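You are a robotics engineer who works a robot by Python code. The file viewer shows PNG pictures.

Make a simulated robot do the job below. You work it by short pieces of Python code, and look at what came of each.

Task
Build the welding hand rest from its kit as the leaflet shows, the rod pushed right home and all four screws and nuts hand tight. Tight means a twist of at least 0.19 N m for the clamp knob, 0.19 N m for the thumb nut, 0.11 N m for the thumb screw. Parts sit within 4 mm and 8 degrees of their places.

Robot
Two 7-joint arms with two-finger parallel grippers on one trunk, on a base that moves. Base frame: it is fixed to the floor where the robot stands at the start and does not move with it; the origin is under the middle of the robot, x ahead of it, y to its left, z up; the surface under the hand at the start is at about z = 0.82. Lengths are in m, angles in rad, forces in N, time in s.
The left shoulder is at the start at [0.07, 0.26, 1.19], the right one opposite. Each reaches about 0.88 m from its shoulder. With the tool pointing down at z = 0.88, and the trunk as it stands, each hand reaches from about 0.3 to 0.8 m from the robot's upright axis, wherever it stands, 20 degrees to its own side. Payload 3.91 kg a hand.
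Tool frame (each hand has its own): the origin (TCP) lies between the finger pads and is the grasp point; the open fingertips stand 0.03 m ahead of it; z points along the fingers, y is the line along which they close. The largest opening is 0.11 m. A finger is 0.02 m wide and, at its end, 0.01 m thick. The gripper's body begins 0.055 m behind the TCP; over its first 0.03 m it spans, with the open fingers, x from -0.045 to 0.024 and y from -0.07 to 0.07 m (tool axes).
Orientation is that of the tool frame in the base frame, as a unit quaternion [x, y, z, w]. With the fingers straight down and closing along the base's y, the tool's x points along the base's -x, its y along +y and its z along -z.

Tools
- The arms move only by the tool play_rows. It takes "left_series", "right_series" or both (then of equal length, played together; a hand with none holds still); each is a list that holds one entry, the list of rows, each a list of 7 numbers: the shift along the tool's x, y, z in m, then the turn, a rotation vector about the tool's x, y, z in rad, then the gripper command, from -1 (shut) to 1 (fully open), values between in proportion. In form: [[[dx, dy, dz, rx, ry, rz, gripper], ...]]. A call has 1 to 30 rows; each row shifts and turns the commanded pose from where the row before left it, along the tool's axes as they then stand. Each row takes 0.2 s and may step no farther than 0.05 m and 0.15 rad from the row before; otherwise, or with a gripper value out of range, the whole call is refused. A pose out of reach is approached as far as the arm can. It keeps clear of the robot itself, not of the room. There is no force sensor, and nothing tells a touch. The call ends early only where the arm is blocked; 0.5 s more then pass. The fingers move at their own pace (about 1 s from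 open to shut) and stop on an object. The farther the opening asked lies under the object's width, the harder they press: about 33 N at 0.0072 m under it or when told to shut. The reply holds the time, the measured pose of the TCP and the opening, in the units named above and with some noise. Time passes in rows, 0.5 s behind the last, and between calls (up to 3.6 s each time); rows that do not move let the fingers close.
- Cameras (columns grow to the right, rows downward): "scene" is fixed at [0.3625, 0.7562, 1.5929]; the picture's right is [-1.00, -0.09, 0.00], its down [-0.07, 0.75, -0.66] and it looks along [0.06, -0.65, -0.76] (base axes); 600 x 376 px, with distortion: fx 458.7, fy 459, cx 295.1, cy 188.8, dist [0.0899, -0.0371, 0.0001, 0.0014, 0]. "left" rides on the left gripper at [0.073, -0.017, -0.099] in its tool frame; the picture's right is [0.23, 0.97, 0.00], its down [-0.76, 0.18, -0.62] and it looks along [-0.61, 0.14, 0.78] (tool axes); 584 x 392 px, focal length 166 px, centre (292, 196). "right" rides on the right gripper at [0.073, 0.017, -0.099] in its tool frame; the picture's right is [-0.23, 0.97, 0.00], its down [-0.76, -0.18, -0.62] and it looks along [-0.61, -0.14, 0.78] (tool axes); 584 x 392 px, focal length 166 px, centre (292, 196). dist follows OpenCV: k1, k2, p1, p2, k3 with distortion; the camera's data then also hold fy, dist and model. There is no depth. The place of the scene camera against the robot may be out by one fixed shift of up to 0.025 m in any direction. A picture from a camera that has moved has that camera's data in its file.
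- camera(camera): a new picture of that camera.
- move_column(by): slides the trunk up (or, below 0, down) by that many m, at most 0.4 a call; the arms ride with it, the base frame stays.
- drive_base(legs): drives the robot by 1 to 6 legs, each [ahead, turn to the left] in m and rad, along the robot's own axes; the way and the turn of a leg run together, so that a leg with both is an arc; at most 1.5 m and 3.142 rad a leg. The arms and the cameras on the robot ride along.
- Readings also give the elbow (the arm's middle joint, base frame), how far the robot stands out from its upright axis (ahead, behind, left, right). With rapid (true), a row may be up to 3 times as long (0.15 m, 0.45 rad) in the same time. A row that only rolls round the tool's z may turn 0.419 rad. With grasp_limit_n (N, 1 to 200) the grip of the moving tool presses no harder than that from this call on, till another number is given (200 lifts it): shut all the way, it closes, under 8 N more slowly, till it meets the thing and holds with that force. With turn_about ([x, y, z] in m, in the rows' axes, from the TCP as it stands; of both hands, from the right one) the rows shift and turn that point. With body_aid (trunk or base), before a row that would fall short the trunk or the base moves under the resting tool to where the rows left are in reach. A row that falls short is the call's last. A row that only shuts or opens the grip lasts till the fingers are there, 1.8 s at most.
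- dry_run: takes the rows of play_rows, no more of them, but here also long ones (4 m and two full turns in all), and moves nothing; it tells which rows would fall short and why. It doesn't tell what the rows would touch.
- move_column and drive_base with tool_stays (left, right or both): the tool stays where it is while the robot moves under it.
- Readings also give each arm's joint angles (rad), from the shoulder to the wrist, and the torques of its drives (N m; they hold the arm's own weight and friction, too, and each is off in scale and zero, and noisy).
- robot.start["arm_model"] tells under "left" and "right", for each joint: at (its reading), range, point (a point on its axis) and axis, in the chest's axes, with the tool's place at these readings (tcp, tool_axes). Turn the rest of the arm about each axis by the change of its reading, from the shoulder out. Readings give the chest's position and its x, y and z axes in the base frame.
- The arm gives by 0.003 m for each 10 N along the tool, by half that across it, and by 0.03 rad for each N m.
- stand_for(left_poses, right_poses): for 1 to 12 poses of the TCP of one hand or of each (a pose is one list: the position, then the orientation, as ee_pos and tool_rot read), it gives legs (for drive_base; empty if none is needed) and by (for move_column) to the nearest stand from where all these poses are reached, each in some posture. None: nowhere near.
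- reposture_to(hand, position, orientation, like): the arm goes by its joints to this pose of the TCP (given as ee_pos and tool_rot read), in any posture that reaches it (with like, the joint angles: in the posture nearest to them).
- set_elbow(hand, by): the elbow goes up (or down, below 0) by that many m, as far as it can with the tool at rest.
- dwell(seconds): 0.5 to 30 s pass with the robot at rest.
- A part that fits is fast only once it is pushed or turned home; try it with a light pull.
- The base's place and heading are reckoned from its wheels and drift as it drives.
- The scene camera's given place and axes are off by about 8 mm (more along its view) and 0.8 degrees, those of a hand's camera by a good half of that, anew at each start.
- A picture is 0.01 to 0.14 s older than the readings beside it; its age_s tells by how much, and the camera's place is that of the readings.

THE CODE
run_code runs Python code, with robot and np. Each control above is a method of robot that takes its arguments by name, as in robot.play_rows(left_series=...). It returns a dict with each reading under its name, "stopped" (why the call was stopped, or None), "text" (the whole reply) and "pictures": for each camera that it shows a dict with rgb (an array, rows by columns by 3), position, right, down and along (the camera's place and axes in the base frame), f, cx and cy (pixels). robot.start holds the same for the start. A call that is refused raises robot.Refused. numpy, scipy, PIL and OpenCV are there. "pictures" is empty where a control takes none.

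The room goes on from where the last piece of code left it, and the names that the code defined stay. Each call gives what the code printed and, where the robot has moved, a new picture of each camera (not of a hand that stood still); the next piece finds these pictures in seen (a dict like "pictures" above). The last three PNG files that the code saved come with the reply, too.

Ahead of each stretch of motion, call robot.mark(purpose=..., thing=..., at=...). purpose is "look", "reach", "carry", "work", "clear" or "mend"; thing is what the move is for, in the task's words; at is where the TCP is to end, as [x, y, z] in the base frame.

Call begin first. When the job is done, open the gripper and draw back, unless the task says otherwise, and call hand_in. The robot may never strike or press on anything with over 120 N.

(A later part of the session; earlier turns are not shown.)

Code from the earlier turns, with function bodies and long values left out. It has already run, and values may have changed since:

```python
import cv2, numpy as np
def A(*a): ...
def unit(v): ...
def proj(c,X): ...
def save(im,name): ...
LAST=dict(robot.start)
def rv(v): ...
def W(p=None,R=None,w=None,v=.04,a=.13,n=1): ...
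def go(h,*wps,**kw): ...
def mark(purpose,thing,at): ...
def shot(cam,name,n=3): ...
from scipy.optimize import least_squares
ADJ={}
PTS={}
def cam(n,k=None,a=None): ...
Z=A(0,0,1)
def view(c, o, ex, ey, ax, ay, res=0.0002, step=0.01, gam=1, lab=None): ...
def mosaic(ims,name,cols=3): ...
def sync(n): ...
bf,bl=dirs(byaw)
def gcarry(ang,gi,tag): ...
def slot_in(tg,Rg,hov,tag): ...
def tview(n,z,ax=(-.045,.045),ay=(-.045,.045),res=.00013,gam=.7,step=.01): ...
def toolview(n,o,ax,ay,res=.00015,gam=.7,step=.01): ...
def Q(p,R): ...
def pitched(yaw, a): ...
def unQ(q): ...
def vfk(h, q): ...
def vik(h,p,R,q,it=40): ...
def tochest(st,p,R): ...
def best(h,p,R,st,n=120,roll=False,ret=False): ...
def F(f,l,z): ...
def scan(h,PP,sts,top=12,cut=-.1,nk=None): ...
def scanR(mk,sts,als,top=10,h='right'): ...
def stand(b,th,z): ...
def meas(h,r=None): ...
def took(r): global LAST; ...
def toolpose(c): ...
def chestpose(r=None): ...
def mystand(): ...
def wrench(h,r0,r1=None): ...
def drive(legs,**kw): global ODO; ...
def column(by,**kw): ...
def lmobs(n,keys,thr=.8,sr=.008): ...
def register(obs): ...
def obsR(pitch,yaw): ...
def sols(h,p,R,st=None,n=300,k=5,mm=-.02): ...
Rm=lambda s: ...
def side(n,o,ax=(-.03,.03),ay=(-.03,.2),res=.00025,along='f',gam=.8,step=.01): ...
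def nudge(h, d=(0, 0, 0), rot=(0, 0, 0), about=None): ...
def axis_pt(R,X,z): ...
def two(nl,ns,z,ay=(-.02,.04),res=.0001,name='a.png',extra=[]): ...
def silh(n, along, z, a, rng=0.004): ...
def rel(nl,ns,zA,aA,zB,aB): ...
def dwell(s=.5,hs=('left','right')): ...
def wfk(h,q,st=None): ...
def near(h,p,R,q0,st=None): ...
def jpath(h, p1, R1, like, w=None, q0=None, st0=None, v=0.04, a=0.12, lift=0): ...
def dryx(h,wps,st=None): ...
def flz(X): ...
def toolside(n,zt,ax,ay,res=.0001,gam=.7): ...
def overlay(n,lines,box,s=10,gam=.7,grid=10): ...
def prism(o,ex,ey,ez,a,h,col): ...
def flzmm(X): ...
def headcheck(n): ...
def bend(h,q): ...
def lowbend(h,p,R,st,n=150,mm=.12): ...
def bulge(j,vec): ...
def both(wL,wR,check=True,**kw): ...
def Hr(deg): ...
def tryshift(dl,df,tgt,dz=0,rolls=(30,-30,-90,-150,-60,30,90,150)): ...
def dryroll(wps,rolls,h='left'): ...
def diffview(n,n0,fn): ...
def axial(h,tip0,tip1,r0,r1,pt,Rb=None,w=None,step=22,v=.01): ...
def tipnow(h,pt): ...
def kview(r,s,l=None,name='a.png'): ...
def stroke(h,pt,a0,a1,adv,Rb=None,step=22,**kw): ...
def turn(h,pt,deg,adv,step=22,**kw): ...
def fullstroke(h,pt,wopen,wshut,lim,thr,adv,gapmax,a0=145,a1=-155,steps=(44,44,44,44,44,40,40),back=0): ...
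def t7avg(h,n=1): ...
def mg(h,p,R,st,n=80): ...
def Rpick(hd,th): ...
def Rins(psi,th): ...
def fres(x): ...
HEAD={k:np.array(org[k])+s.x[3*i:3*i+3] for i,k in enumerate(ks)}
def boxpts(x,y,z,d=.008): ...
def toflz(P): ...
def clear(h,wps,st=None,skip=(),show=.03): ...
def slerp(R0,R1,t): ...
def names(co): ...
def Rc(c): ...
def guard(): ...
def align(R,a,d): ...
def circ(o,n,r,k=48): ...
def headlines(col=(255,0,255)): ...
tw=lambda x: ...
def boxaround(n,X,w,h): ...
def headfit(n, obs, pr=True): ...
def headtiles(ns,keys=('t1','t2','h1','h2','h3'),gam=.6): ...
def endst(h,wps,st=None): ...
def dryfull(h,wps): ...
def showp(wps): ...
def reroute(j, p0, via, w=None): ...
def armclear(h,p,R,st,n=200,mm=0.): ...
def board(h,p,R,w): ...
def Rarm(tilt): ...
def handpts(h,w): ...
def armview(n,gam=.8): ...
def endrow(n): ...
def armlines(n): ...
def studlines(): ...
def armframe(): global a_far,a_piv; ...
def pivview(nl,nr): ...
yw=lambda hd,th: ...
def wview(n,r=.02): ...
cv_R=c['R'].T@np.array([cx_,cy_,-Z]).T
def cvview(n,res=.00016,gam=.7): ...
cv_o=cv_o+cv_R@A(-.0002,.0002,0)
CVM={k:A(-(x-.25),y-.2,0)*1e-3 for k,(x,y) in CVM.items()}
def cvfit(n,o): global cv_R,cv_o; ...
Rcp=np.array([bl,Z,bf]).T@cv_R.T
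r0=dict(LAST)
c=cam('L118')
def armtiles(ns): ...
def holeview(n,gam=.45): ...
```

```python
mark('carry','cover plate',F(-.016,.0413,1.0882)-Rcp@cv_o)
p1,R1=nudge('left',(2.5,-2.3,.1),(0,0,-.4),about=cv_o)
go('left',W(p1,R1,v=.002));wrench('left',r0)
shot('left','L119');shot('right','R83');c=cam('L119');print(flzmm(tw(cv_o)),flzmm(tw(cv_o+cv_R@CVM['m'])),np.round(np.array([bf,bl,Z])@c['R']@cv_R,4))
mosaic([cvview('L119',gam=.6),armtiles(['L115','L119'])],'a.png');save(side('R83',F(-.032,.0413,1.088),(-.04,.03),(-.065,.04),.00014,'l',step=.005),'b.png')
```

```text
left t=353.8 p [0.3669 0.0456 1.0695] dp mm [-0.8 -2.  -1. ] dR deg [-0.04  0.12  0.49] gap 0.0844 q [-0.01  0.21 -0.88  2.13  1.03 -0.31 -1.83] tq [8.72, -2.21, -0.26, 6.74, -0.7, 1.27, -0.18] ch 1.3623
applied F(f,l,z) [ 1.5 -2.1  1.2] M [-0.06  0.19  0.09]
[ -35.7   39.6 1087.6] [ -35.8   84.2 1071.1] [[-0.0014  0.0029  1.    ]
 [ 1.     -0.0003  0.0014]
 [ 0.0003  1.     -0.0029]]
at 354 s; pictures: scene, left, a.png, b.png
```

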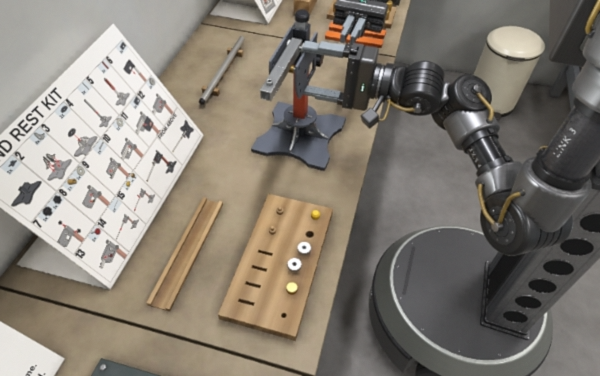

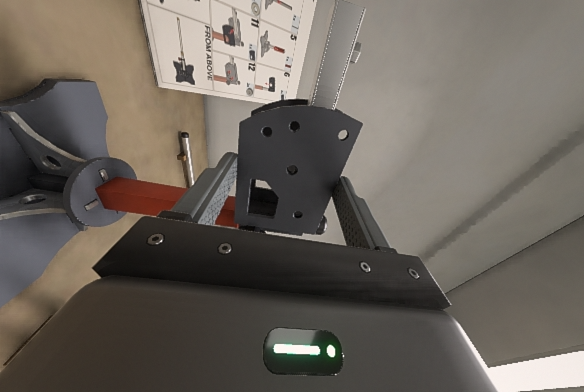

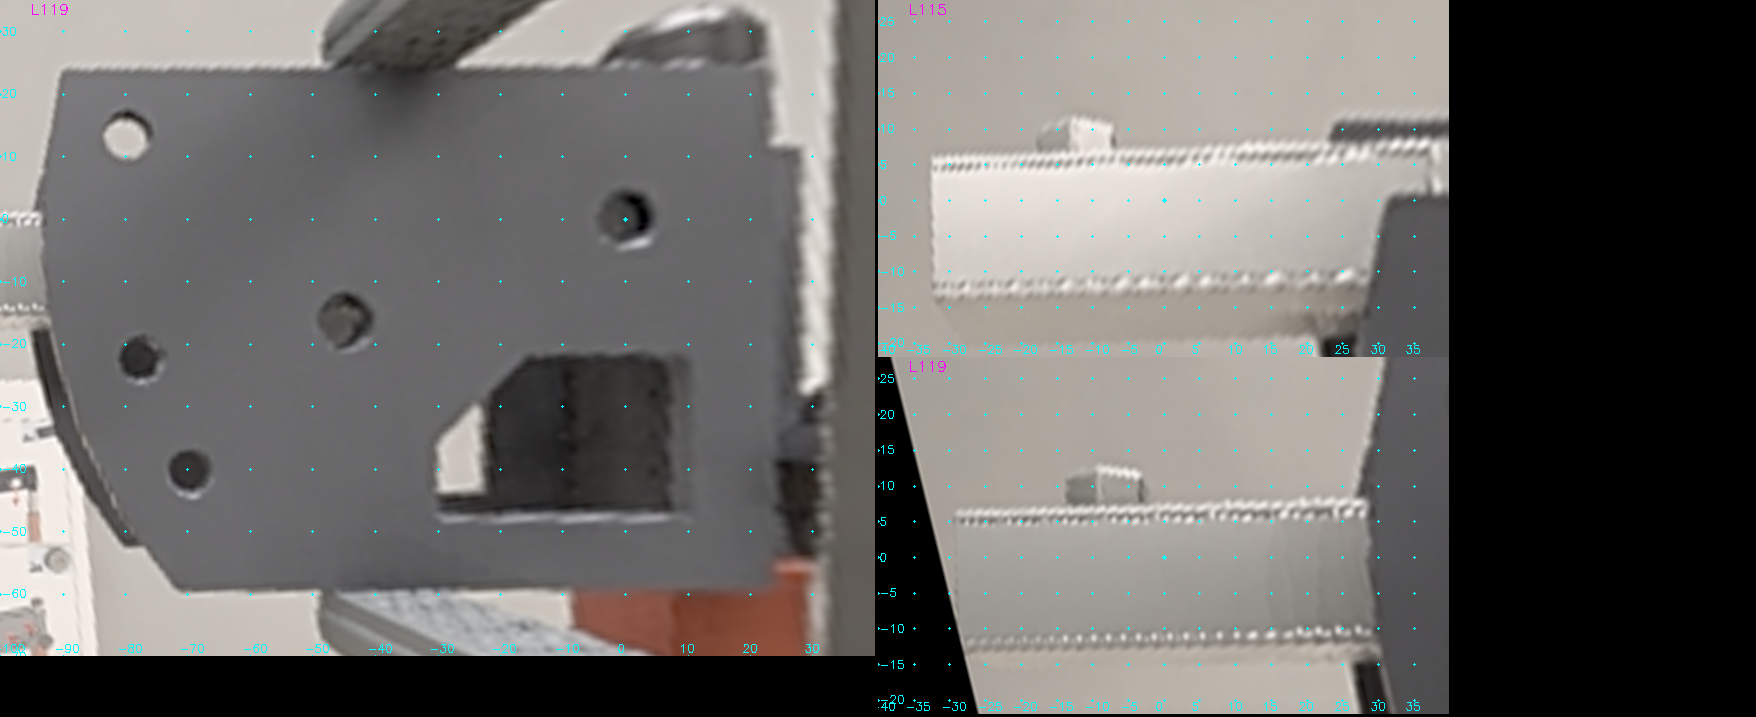

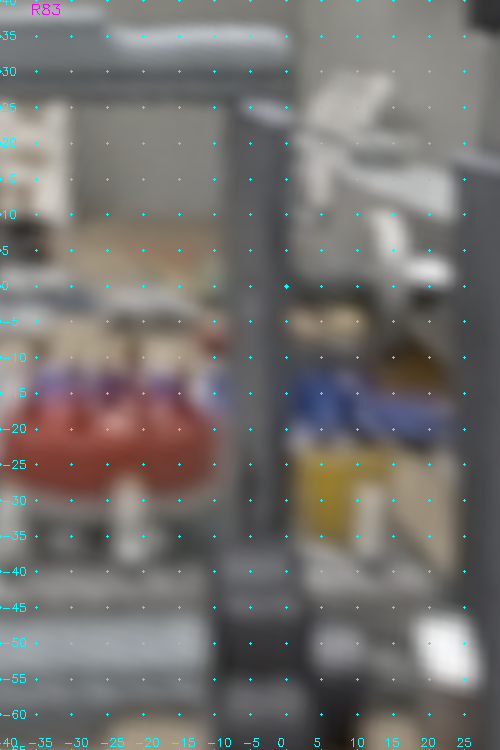

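```python
ims=[]
for n in ['L85','L115','L116','L117','L118','L119']:
    c=cam(n);f0=.018 if toflz(c['position'])[1]>.13 else .014
    im=side(n,F(f0,.0413,1.0882),(-.102,-.066),(-.064,.03),.00015,gam=.6,step=.005)
    t=np.radians(np.linspace(-42,16,60));uv=np.c_[(-.093*np.cos(t)+.102)/.00015,(.03-.093*np.sin(t))/.00015]
    for u in uv[::2]:cv2.circle(im,(int(round(u[0])),int(round(u[1]))),1,(0,255,0),-1)
    ims.append(im);print(n,flzmm(c['position']),np.round(ADJ.get(n,np.zeros(6))[:3]@bl*1e3,1))
mosaic(ims,'a.png')
```

```text
L85 [-171.8  115.  1074.6] 0.0
L115 [-175.5  156.3 1010.6] 0.6
L116 [-160.1  152.4 1057.3] 0.0
L117 [-161.7  156.3 1056.9] 1.0
L118 [-164.   143.6 1054.2] 1.6
L119 [-158.9  140.4 1054.3] 0.0
at 354 s; pictures: a.png
```

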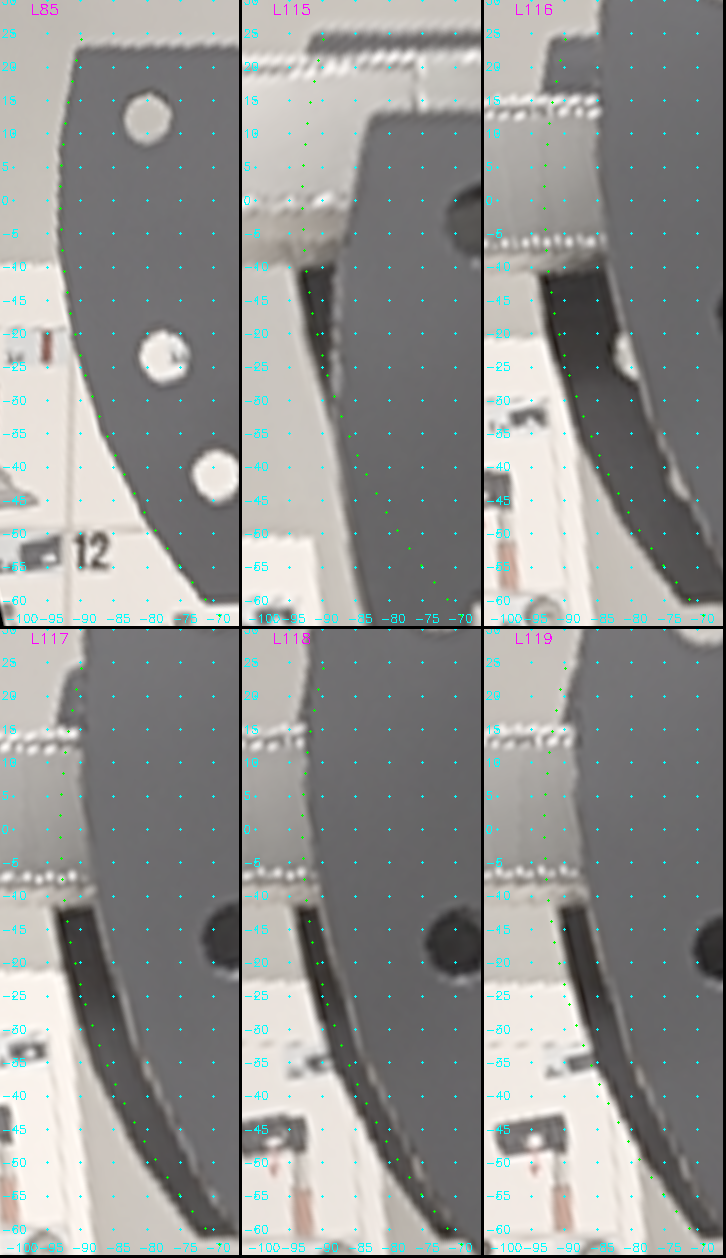

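```python
p1,R1=nudge('left',(0,.5,.4));p2,_=nudge('left',(5,.7,.4))
go('left',W(p1,R1,v=.002),W(p2,R1,v=.0015));wrench('left',r0)
shot('left','L120');shot('right','R84');c=cam('L120');print(flzmm(tw(cv_o)),flzmm(tw(cv_o+cv_R@CVM['m'])),np.round(np.array([bf,bl,Z])@c['R']@cv_R,4))
mosaic([cvview('L120',gam=.6),side('R84',F(-.032,.0413,1.088),(-.04,.03),(-.065,.04),.00016,'l',step=.005)],'a.png')
```

```text
left t=355.3 p [0.3705 0.0468 1.0701] dp mm [-2.2 -0.3 -0.8] dR deg [-0.09  0.18  0.43] gap 0.0844 q [ 0.    0.21 -0.88  2.12  1.03 -0.32 -1.82] tq [8.24, -2.23, 0.6, 6.7, -0.53, 1.55, -0.25] ch 1.3622
applied F(f,l,z) [ 0.5 -1.   1.4] M [0.02 0.05 0.16]
[ -31.6   41.7 1088.2] [ -31.7   86.2 1071.7] [[-0.0007  0.004   1.    ]
 [ 1.      0.0014  0.0007]
 [-0.0014  1.     -0.004 ]]
at 358 s; pictures: scene, left, a.png
```

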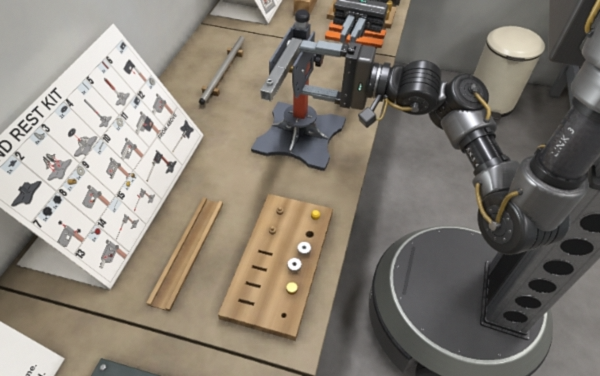

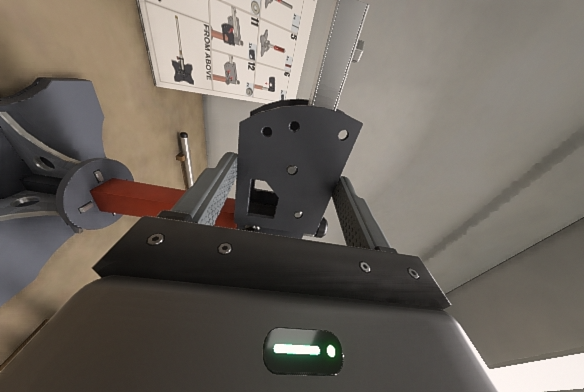

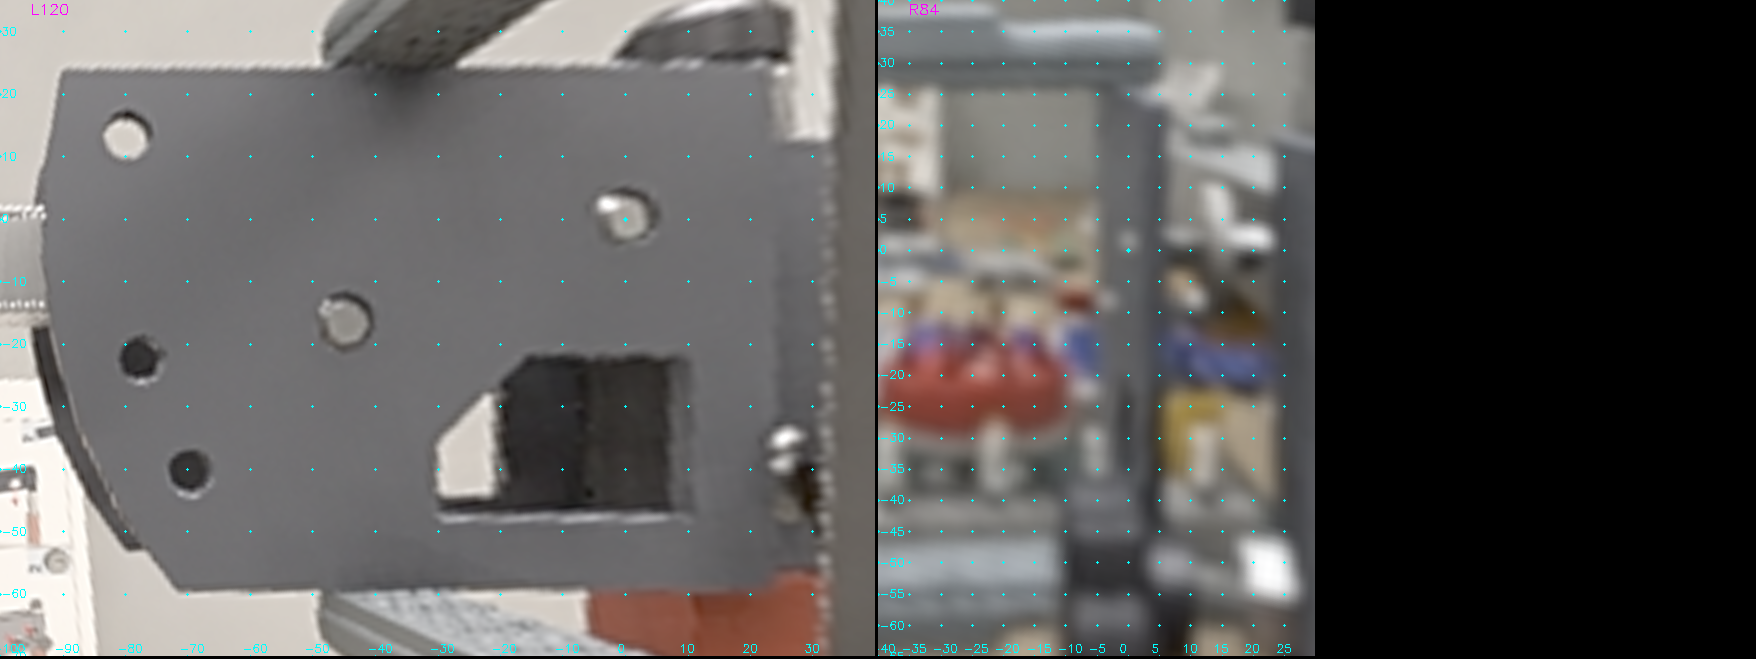

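```python
p1,R1=nudge('left',(12,.3,0));p2,_=nudge('left',(15.7,.3,0))
go('left',W(p1,R1,v=.004),W(p2,R1,v=.002));wrench('left',r0)
shot('left','L121');shot('right','R85');shot('scene','S49');c=cam('L121');print(flzmm(tw(cv_o)),flzmm(tw(cv_o+cv_R@CVM['m'])),np.round(np.array([bf,bl,Z])@c['R']@cv_R,4))
mosaic([cvview('L121',gam=.6),side('R85',F(-.032,.0413,1.088),(-.04,.03),(-.065,.04),.00016,'l',step=.005)],'a.png')
save(view('S49',F(0,.08,1.112),bf,-bl,(-.05,.04),(-.08,.08),.0002,.005,.8),'b.png')
```

```text
left t=359.1 p [0.3839 0.0429 1.0703] dp mm [-4.1 -0.7 -0.6] dR deg [0.13 0.05 0.09] gap 0.0844 q [ 0.03  0.21 -0.87  2.09  1.01 -0.34 -1.79] tq [11.58, -1.74, 1.2, 6.35, -0.63, 1.5, -0.14] ch 1.3616
applied F(f,l,z) [ 9.3 -1.2  1.9] M [-0.09  0.1   0.06]
[ -18.5   41.1 1088.3] [ -18.3   85.7 1071.9] [[ 0.0051  0.0015  1.    ]
 [ 1.     -0.0006 -0.0051]
 [ 0.0006  1.     -0.0015]]
at 359 s; pictures: scene, right, left, a.png, b.png
```

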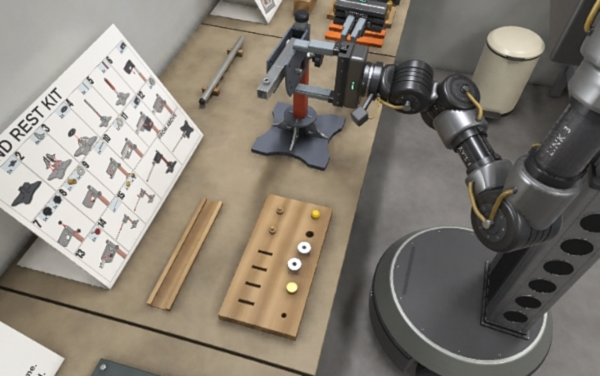

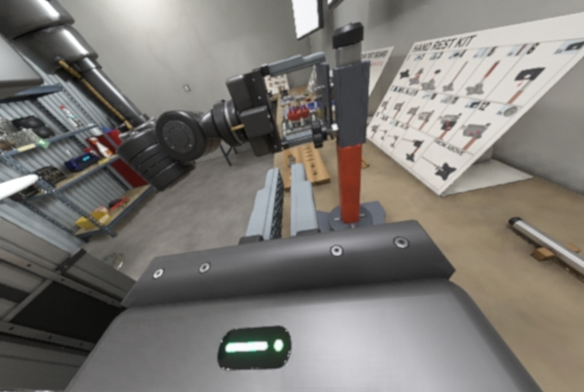

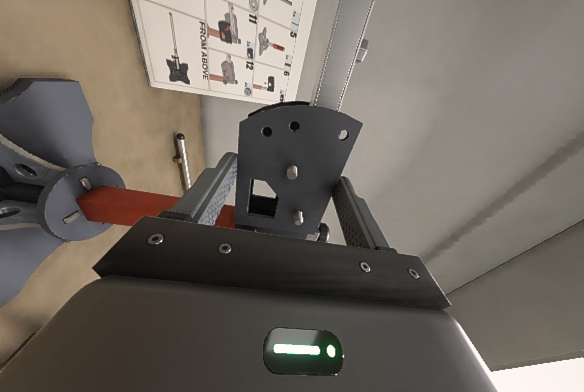

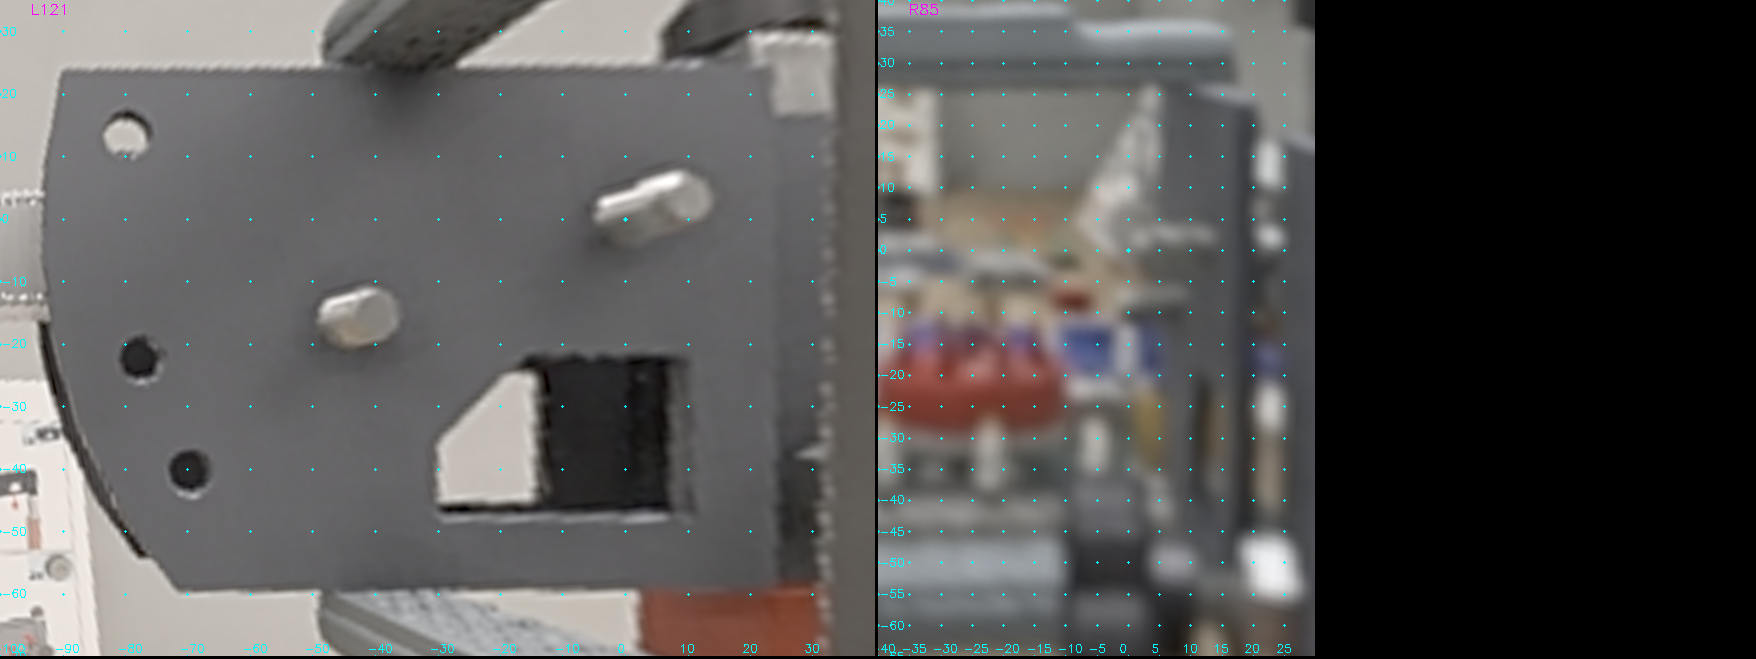

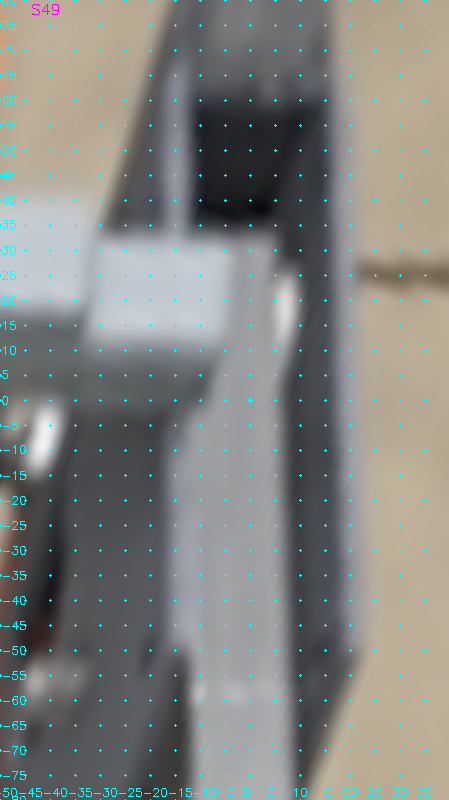

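```python
def holeview2(n,gam=.7):
    c=cam(n);out=[]
    for k in('m','p'):
        X=c['p']+c['R']@(cv_o+cv_R@CVM[k]);im=view(c,X,-bl,Z,(-.008,.016),(-.008,.008),.00004,.002,gam,n+k)
        cv2.circle(im,(200,200),110,(0,255,0),1);out.append(im);print(n,k,np.round(toflz(c['position'])*1e3-toflz(X)*1e3,1))
    return np.hstack(out)
save(np.vstack([holeview2('L120'),holeview2('L121')]),'a.png')
save(np.hstack([side(n,F(-.032,.0413,1.088),(-.005,.035),(-.025,.03),.0001,'l',step=.005) for n in['R82','R84','R85']]),'b.png')
```

```text
L120 m [-123.1   56.3  -16.8]
L120 p [-123.2  100.8  -33.3]
L121 m [-122.7   57.   -17. ]
L121 p [-122.5  101.6  -33.4]
at 359 s; pictures: a.png, b.png
```

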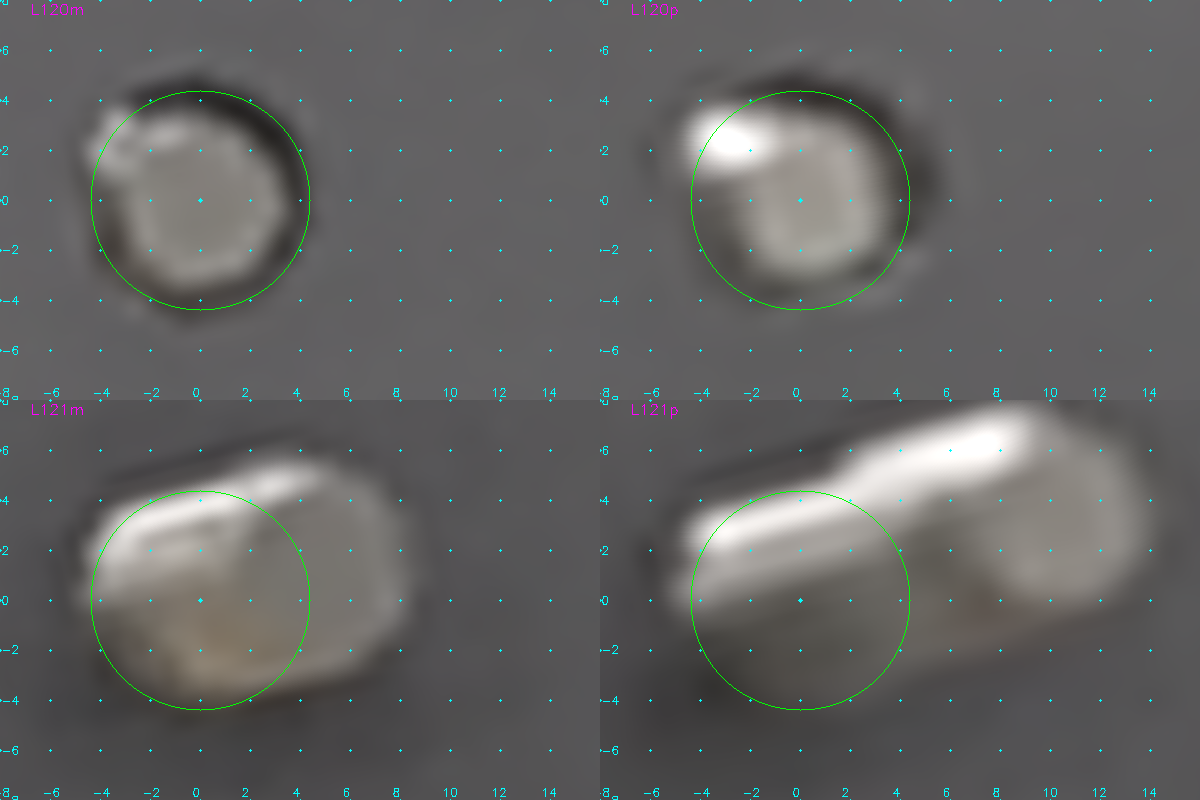

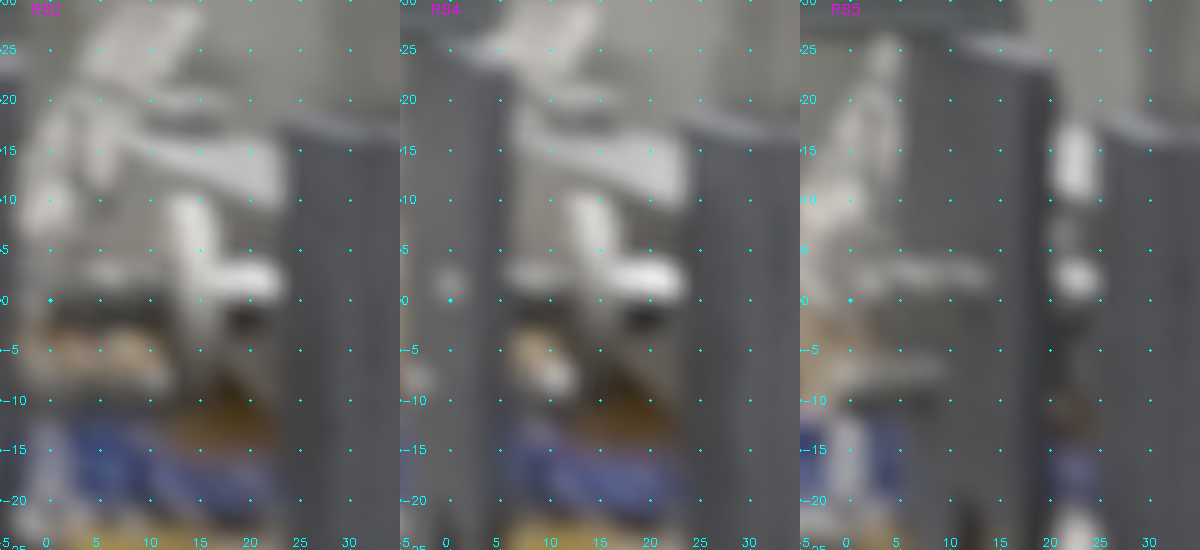

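```python
mark('mend','cover plate',F(-.016,.0413,1.0882)-Rcp@cv_o)
def nd(*d): 
    p,R=nudge('left',d);return W(p,R,v=.002)
go('left',nd(-5,.4,0),nd(-5.3,.6,-2.0));wrench('left',r0)
shot('left','L122');shot('right','R86')
go('left',nd(3,0,0),nd(3,0,1.0),nd(3,0,2.0));wrench('left',r0)
shot('left','L123');shot('right','R87')
save(np.vstack([holeview2('L122'),holeview2('L123')]),'a.png')
save(np.hstack([side(n,F(-.032,.0413,1.088),(-.005,.035),(-.025,.03),.0001,'l',step=.005) for n in['R85','R86','R87']]),'b.png')
```

```text
left t=360.8 p [0.3804 0.0449 1.0692] dp mm [-2.6 -0.5  0.3] dR deg [-0.16  0.13  0.38] gap 0.0844 q [ 0.02  0.21 -0.87  2.09  1.01 -0.33 -1.8 ] tq [7.74, -0.27, 0.78, 6.69, -0.21, 1.12, -0.16] ch 1.3617
applied F(f,l,z) [0.2 1.5 0. ] M [-0.07  0.19 -0.24]
left t=363.5 p [0.383  0.0434 1.0693] dp mm [-2.9 -1.3 -1.6] dR deg [0.08 0.23 0.26] gap 0.0844 q [ 0.03  0.21 -0.87  2.09  1.01 -0.33 -1.79] tq [10.2, -1.09, 1.21, 7.36, -0.17, 1.53, -0.11] ch 1.3616
applied F(f,l,z) [3.9 0.9 2.7] M [-0.13  0.28 -0.06]
L122 m [-123.    56.3  -17.3]
L122 p [-123.   100.9  -34. ]
L123 m [-123.    56.5  -16.6]
L123 p [-123.   101.1  -33.1]
at 364 s; pictures: scene, right, a.png, b.png
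```

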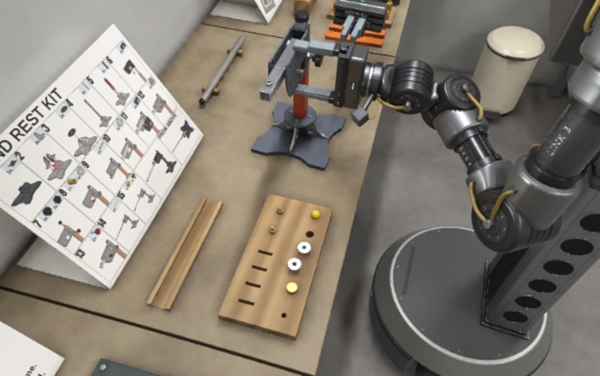

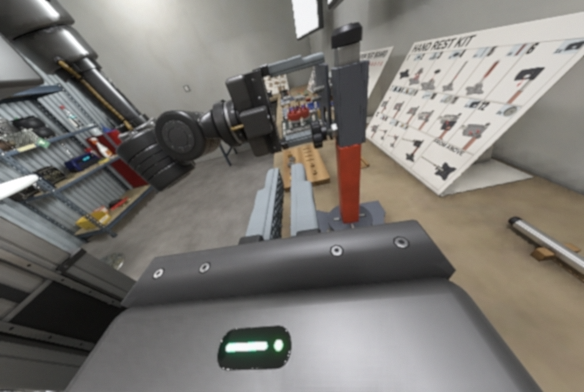

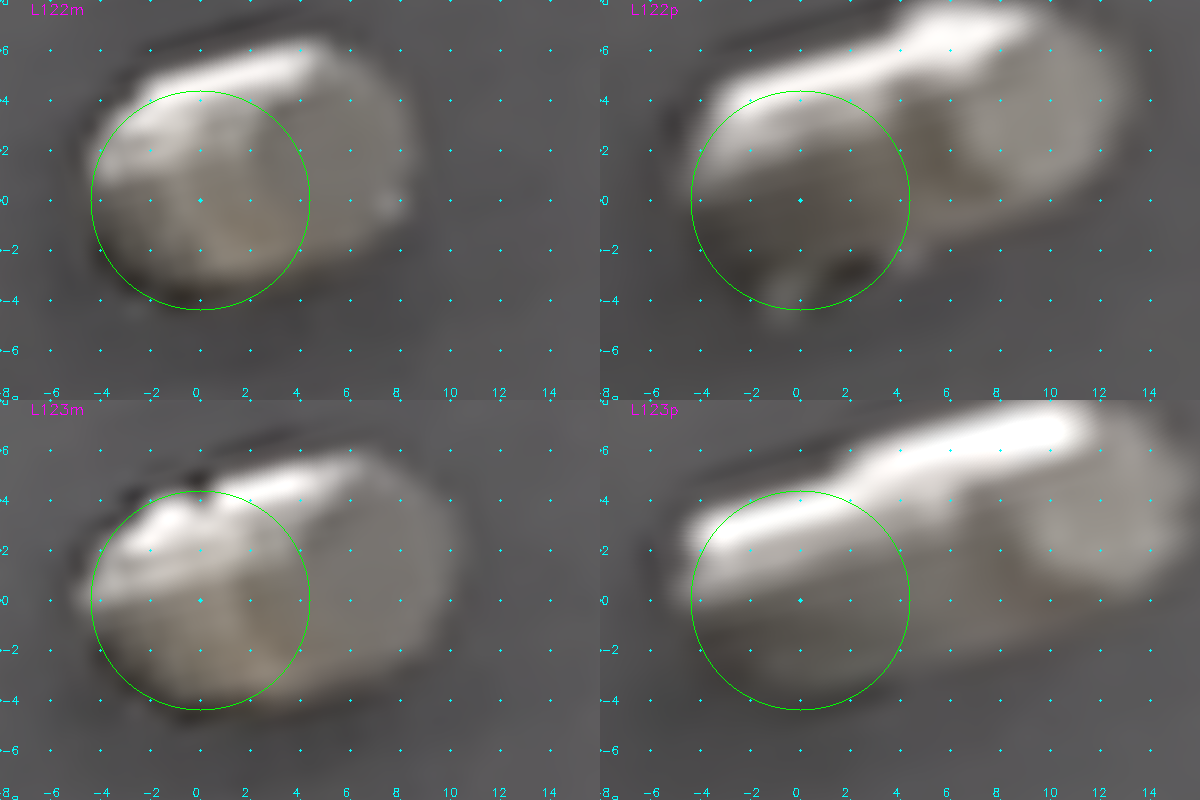

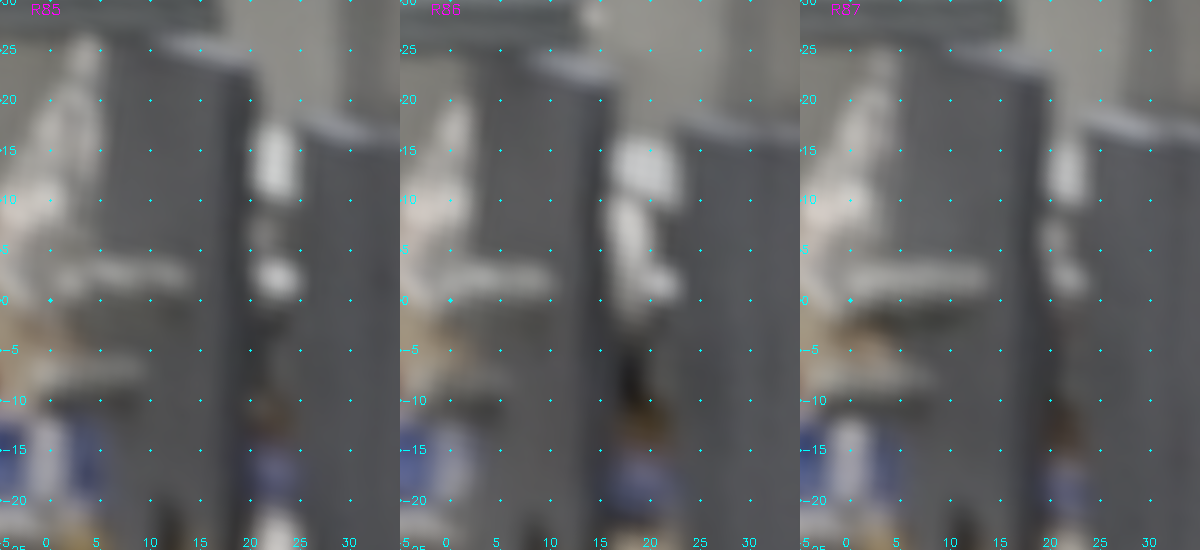

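```python
mark('carry','cover plate',F(-.016,.0413,1.0882)-Rcp@cv_o)
go('left',nd(0,0,-1.1),nd(2.6,0,-1.1));wrench('left',r0)
shot('left','L124');shot('right','R88')
def holeview3(n,gam=.7):
    c=cam(n);out=[]
    for k in('m','p'):
        X=c['p']+c['R']@(cv_o+cv_R@CVM[k]);im=view(c,X,-bl,Z,(-.006,.022),(-.006,.01),.00005,.002,gam,n+k)
        cv2.circle(im,(120,200),88,(0,255,0),1);out.append(im)
    return np.hstack(out)
save(np.vstack([holeview3('L123'),holeview3('L124')]),'a.png')
save(np.hstack([side(n,F(-.032,.0413,1.088),(-.005,.035),(-.025,.03),.0001,'l',step=.005) for n in['R87','R88']]),'b.png')
```

```text
left t=364.8 p [0.3852 0.0428 1.07  ] dp mm [-3.2 -1.3  0.2] dR deg [ 0.17 -0.13  0.49] gap 0.0844 q [ 0.04  0.22 -0.88  2.08  1.02 -0.33 -1.78] tq [9.16, -1.35, 0.85, 6.46, -0.13, 1.34, -0.19] ch 1.362
applied F(f,l,z) [3.1 0.2 0.9] M [-0.05  0.15  0.08]
at 365 s; pictures: scene, a.png, b.png
```

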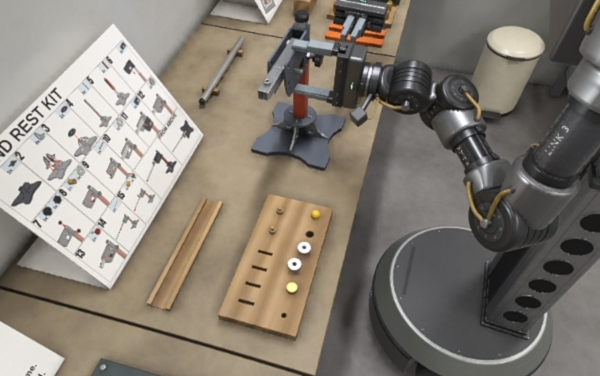

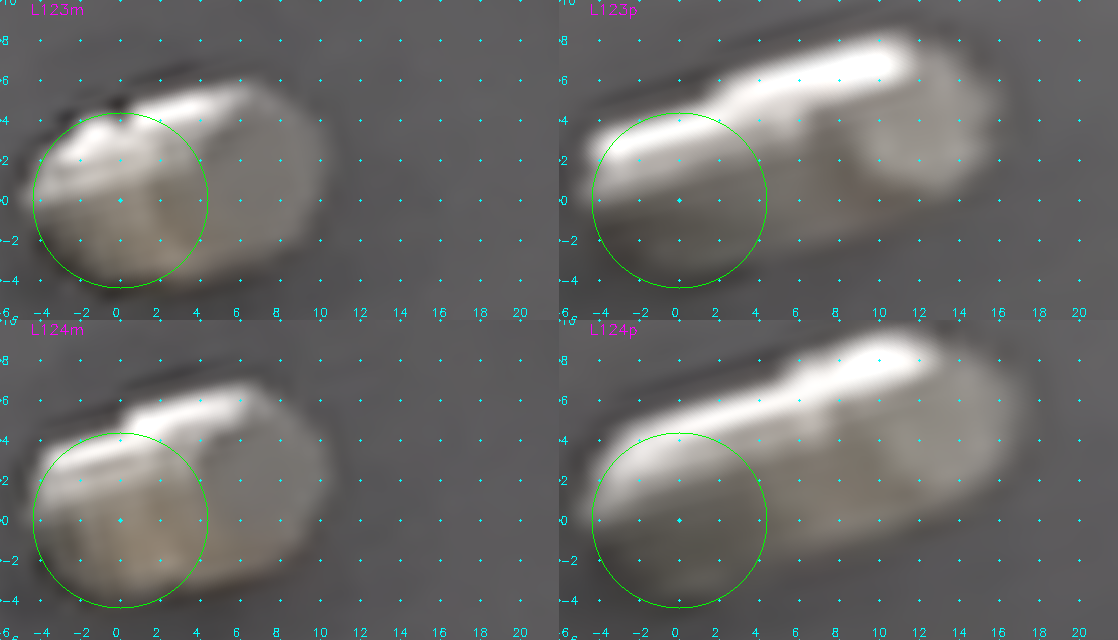

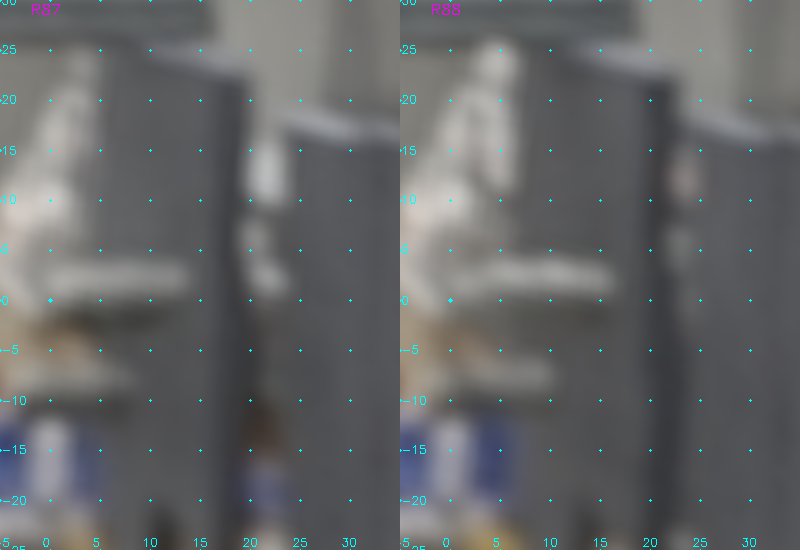

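```python
go('left',nd(-1,.9,0),nd(2.4,.9,0));wrench('left',r0)
shot('left','L125');shot('right','R89');shot('scene','S50')
save(np.vstack([holeview3('L124'),holeview3('L125')]),'a.png')
save(np.hstack([side(n,F(-.032,.0413,1.088),(-.005,.035),(-.025,.03),.0001,'l',step=.005) for n in['R88','R89']]),'b.png')
```

```text
left t=365.9 p [0.3878 0.0431 1.0694] dp mm [-3.2 -1.4 -0.4] dR deg [ 0.1  -0.29 -0.03] gap 0.0844 q [ 0.05  0.23 -0.88  2.07  1.01 -0.33 -1.77] tq [9.41, -0.87, 1.92, 6.11, 0.08, 1.0, -0.3] ch 1.3636
applied F(f,l,z) [5.9 1.5 0.3] M [0.04 0.37 0.02]
at 366 s; pictures: scene, a.png, b.png
```

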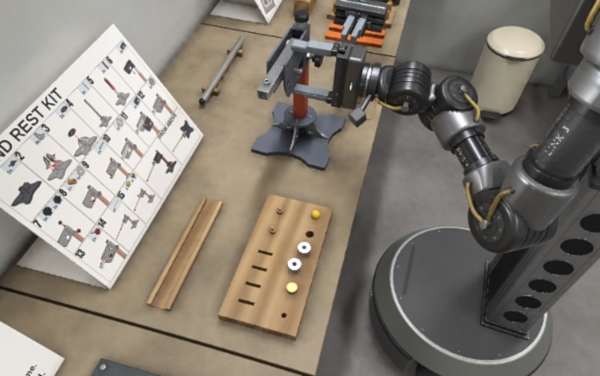

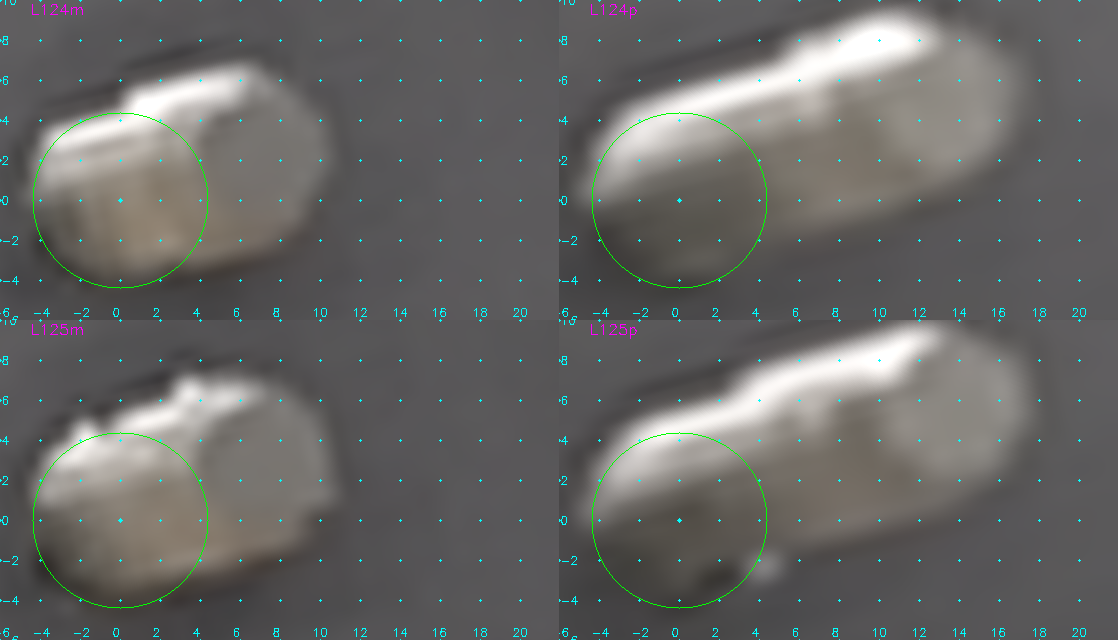

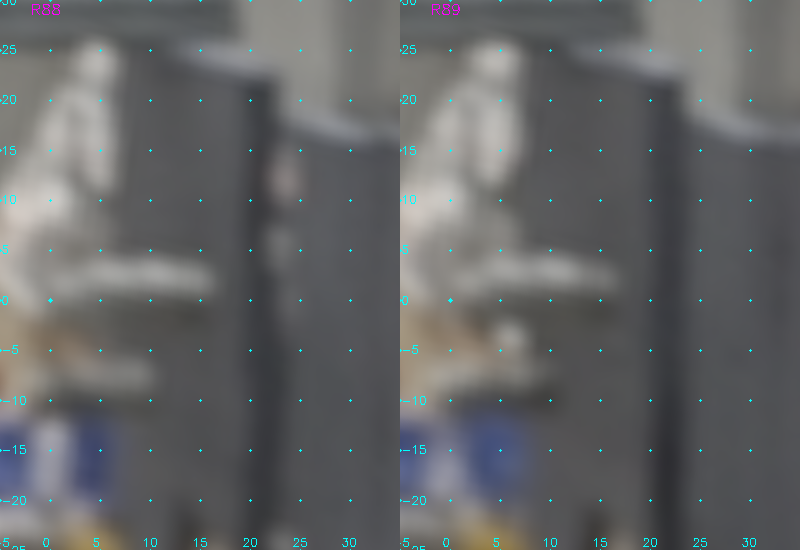

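```python
a_=np.hstack([view(n,F(0,.08,1.112),bf,-bl,(-.03,.03),(-.06,.07),.0002,.005,.8) for n in['S49','S50']])
N1=A(.3685,.2978,.855);N2=A(.3837,.3347,.855);print(flzmm(N1),flzmm(N2),PTS['N1'],PTS['N2'])
b_=np.vstack([np.hstack([view(n,X,-bl,bf,(-.02,.02),(-.02,.02),.000125,.005,.8) for n in['L78','L103','L106']]) for X in(PTS['N1'],PTS['N2'])])
mosaic([a_,b_],'a.png')
save(np.hstack([view(n,PTS['N1'],ex,Z,(-.022,.022),(-.025,.012),.0001,.005,.8) for n,ex in(('L113',unit(np.cross(PTS['N1']-cam('L113')['position'],Z))),('L112',unit(np.cross(PTS['N1']-cam('L112')['position'],Z))),('L78',unit(np.cross(PTS['N1']-cam('L78')['position'],Z))))]),'b.png')
```

```text
[-116.5  318.6  855. ] [-110.7  358.1  855. ] [0.3685 0.2978 0.8551] [0.3837 0.3347 0.8548]
at 366 s; pictures: a.png, b.png
```

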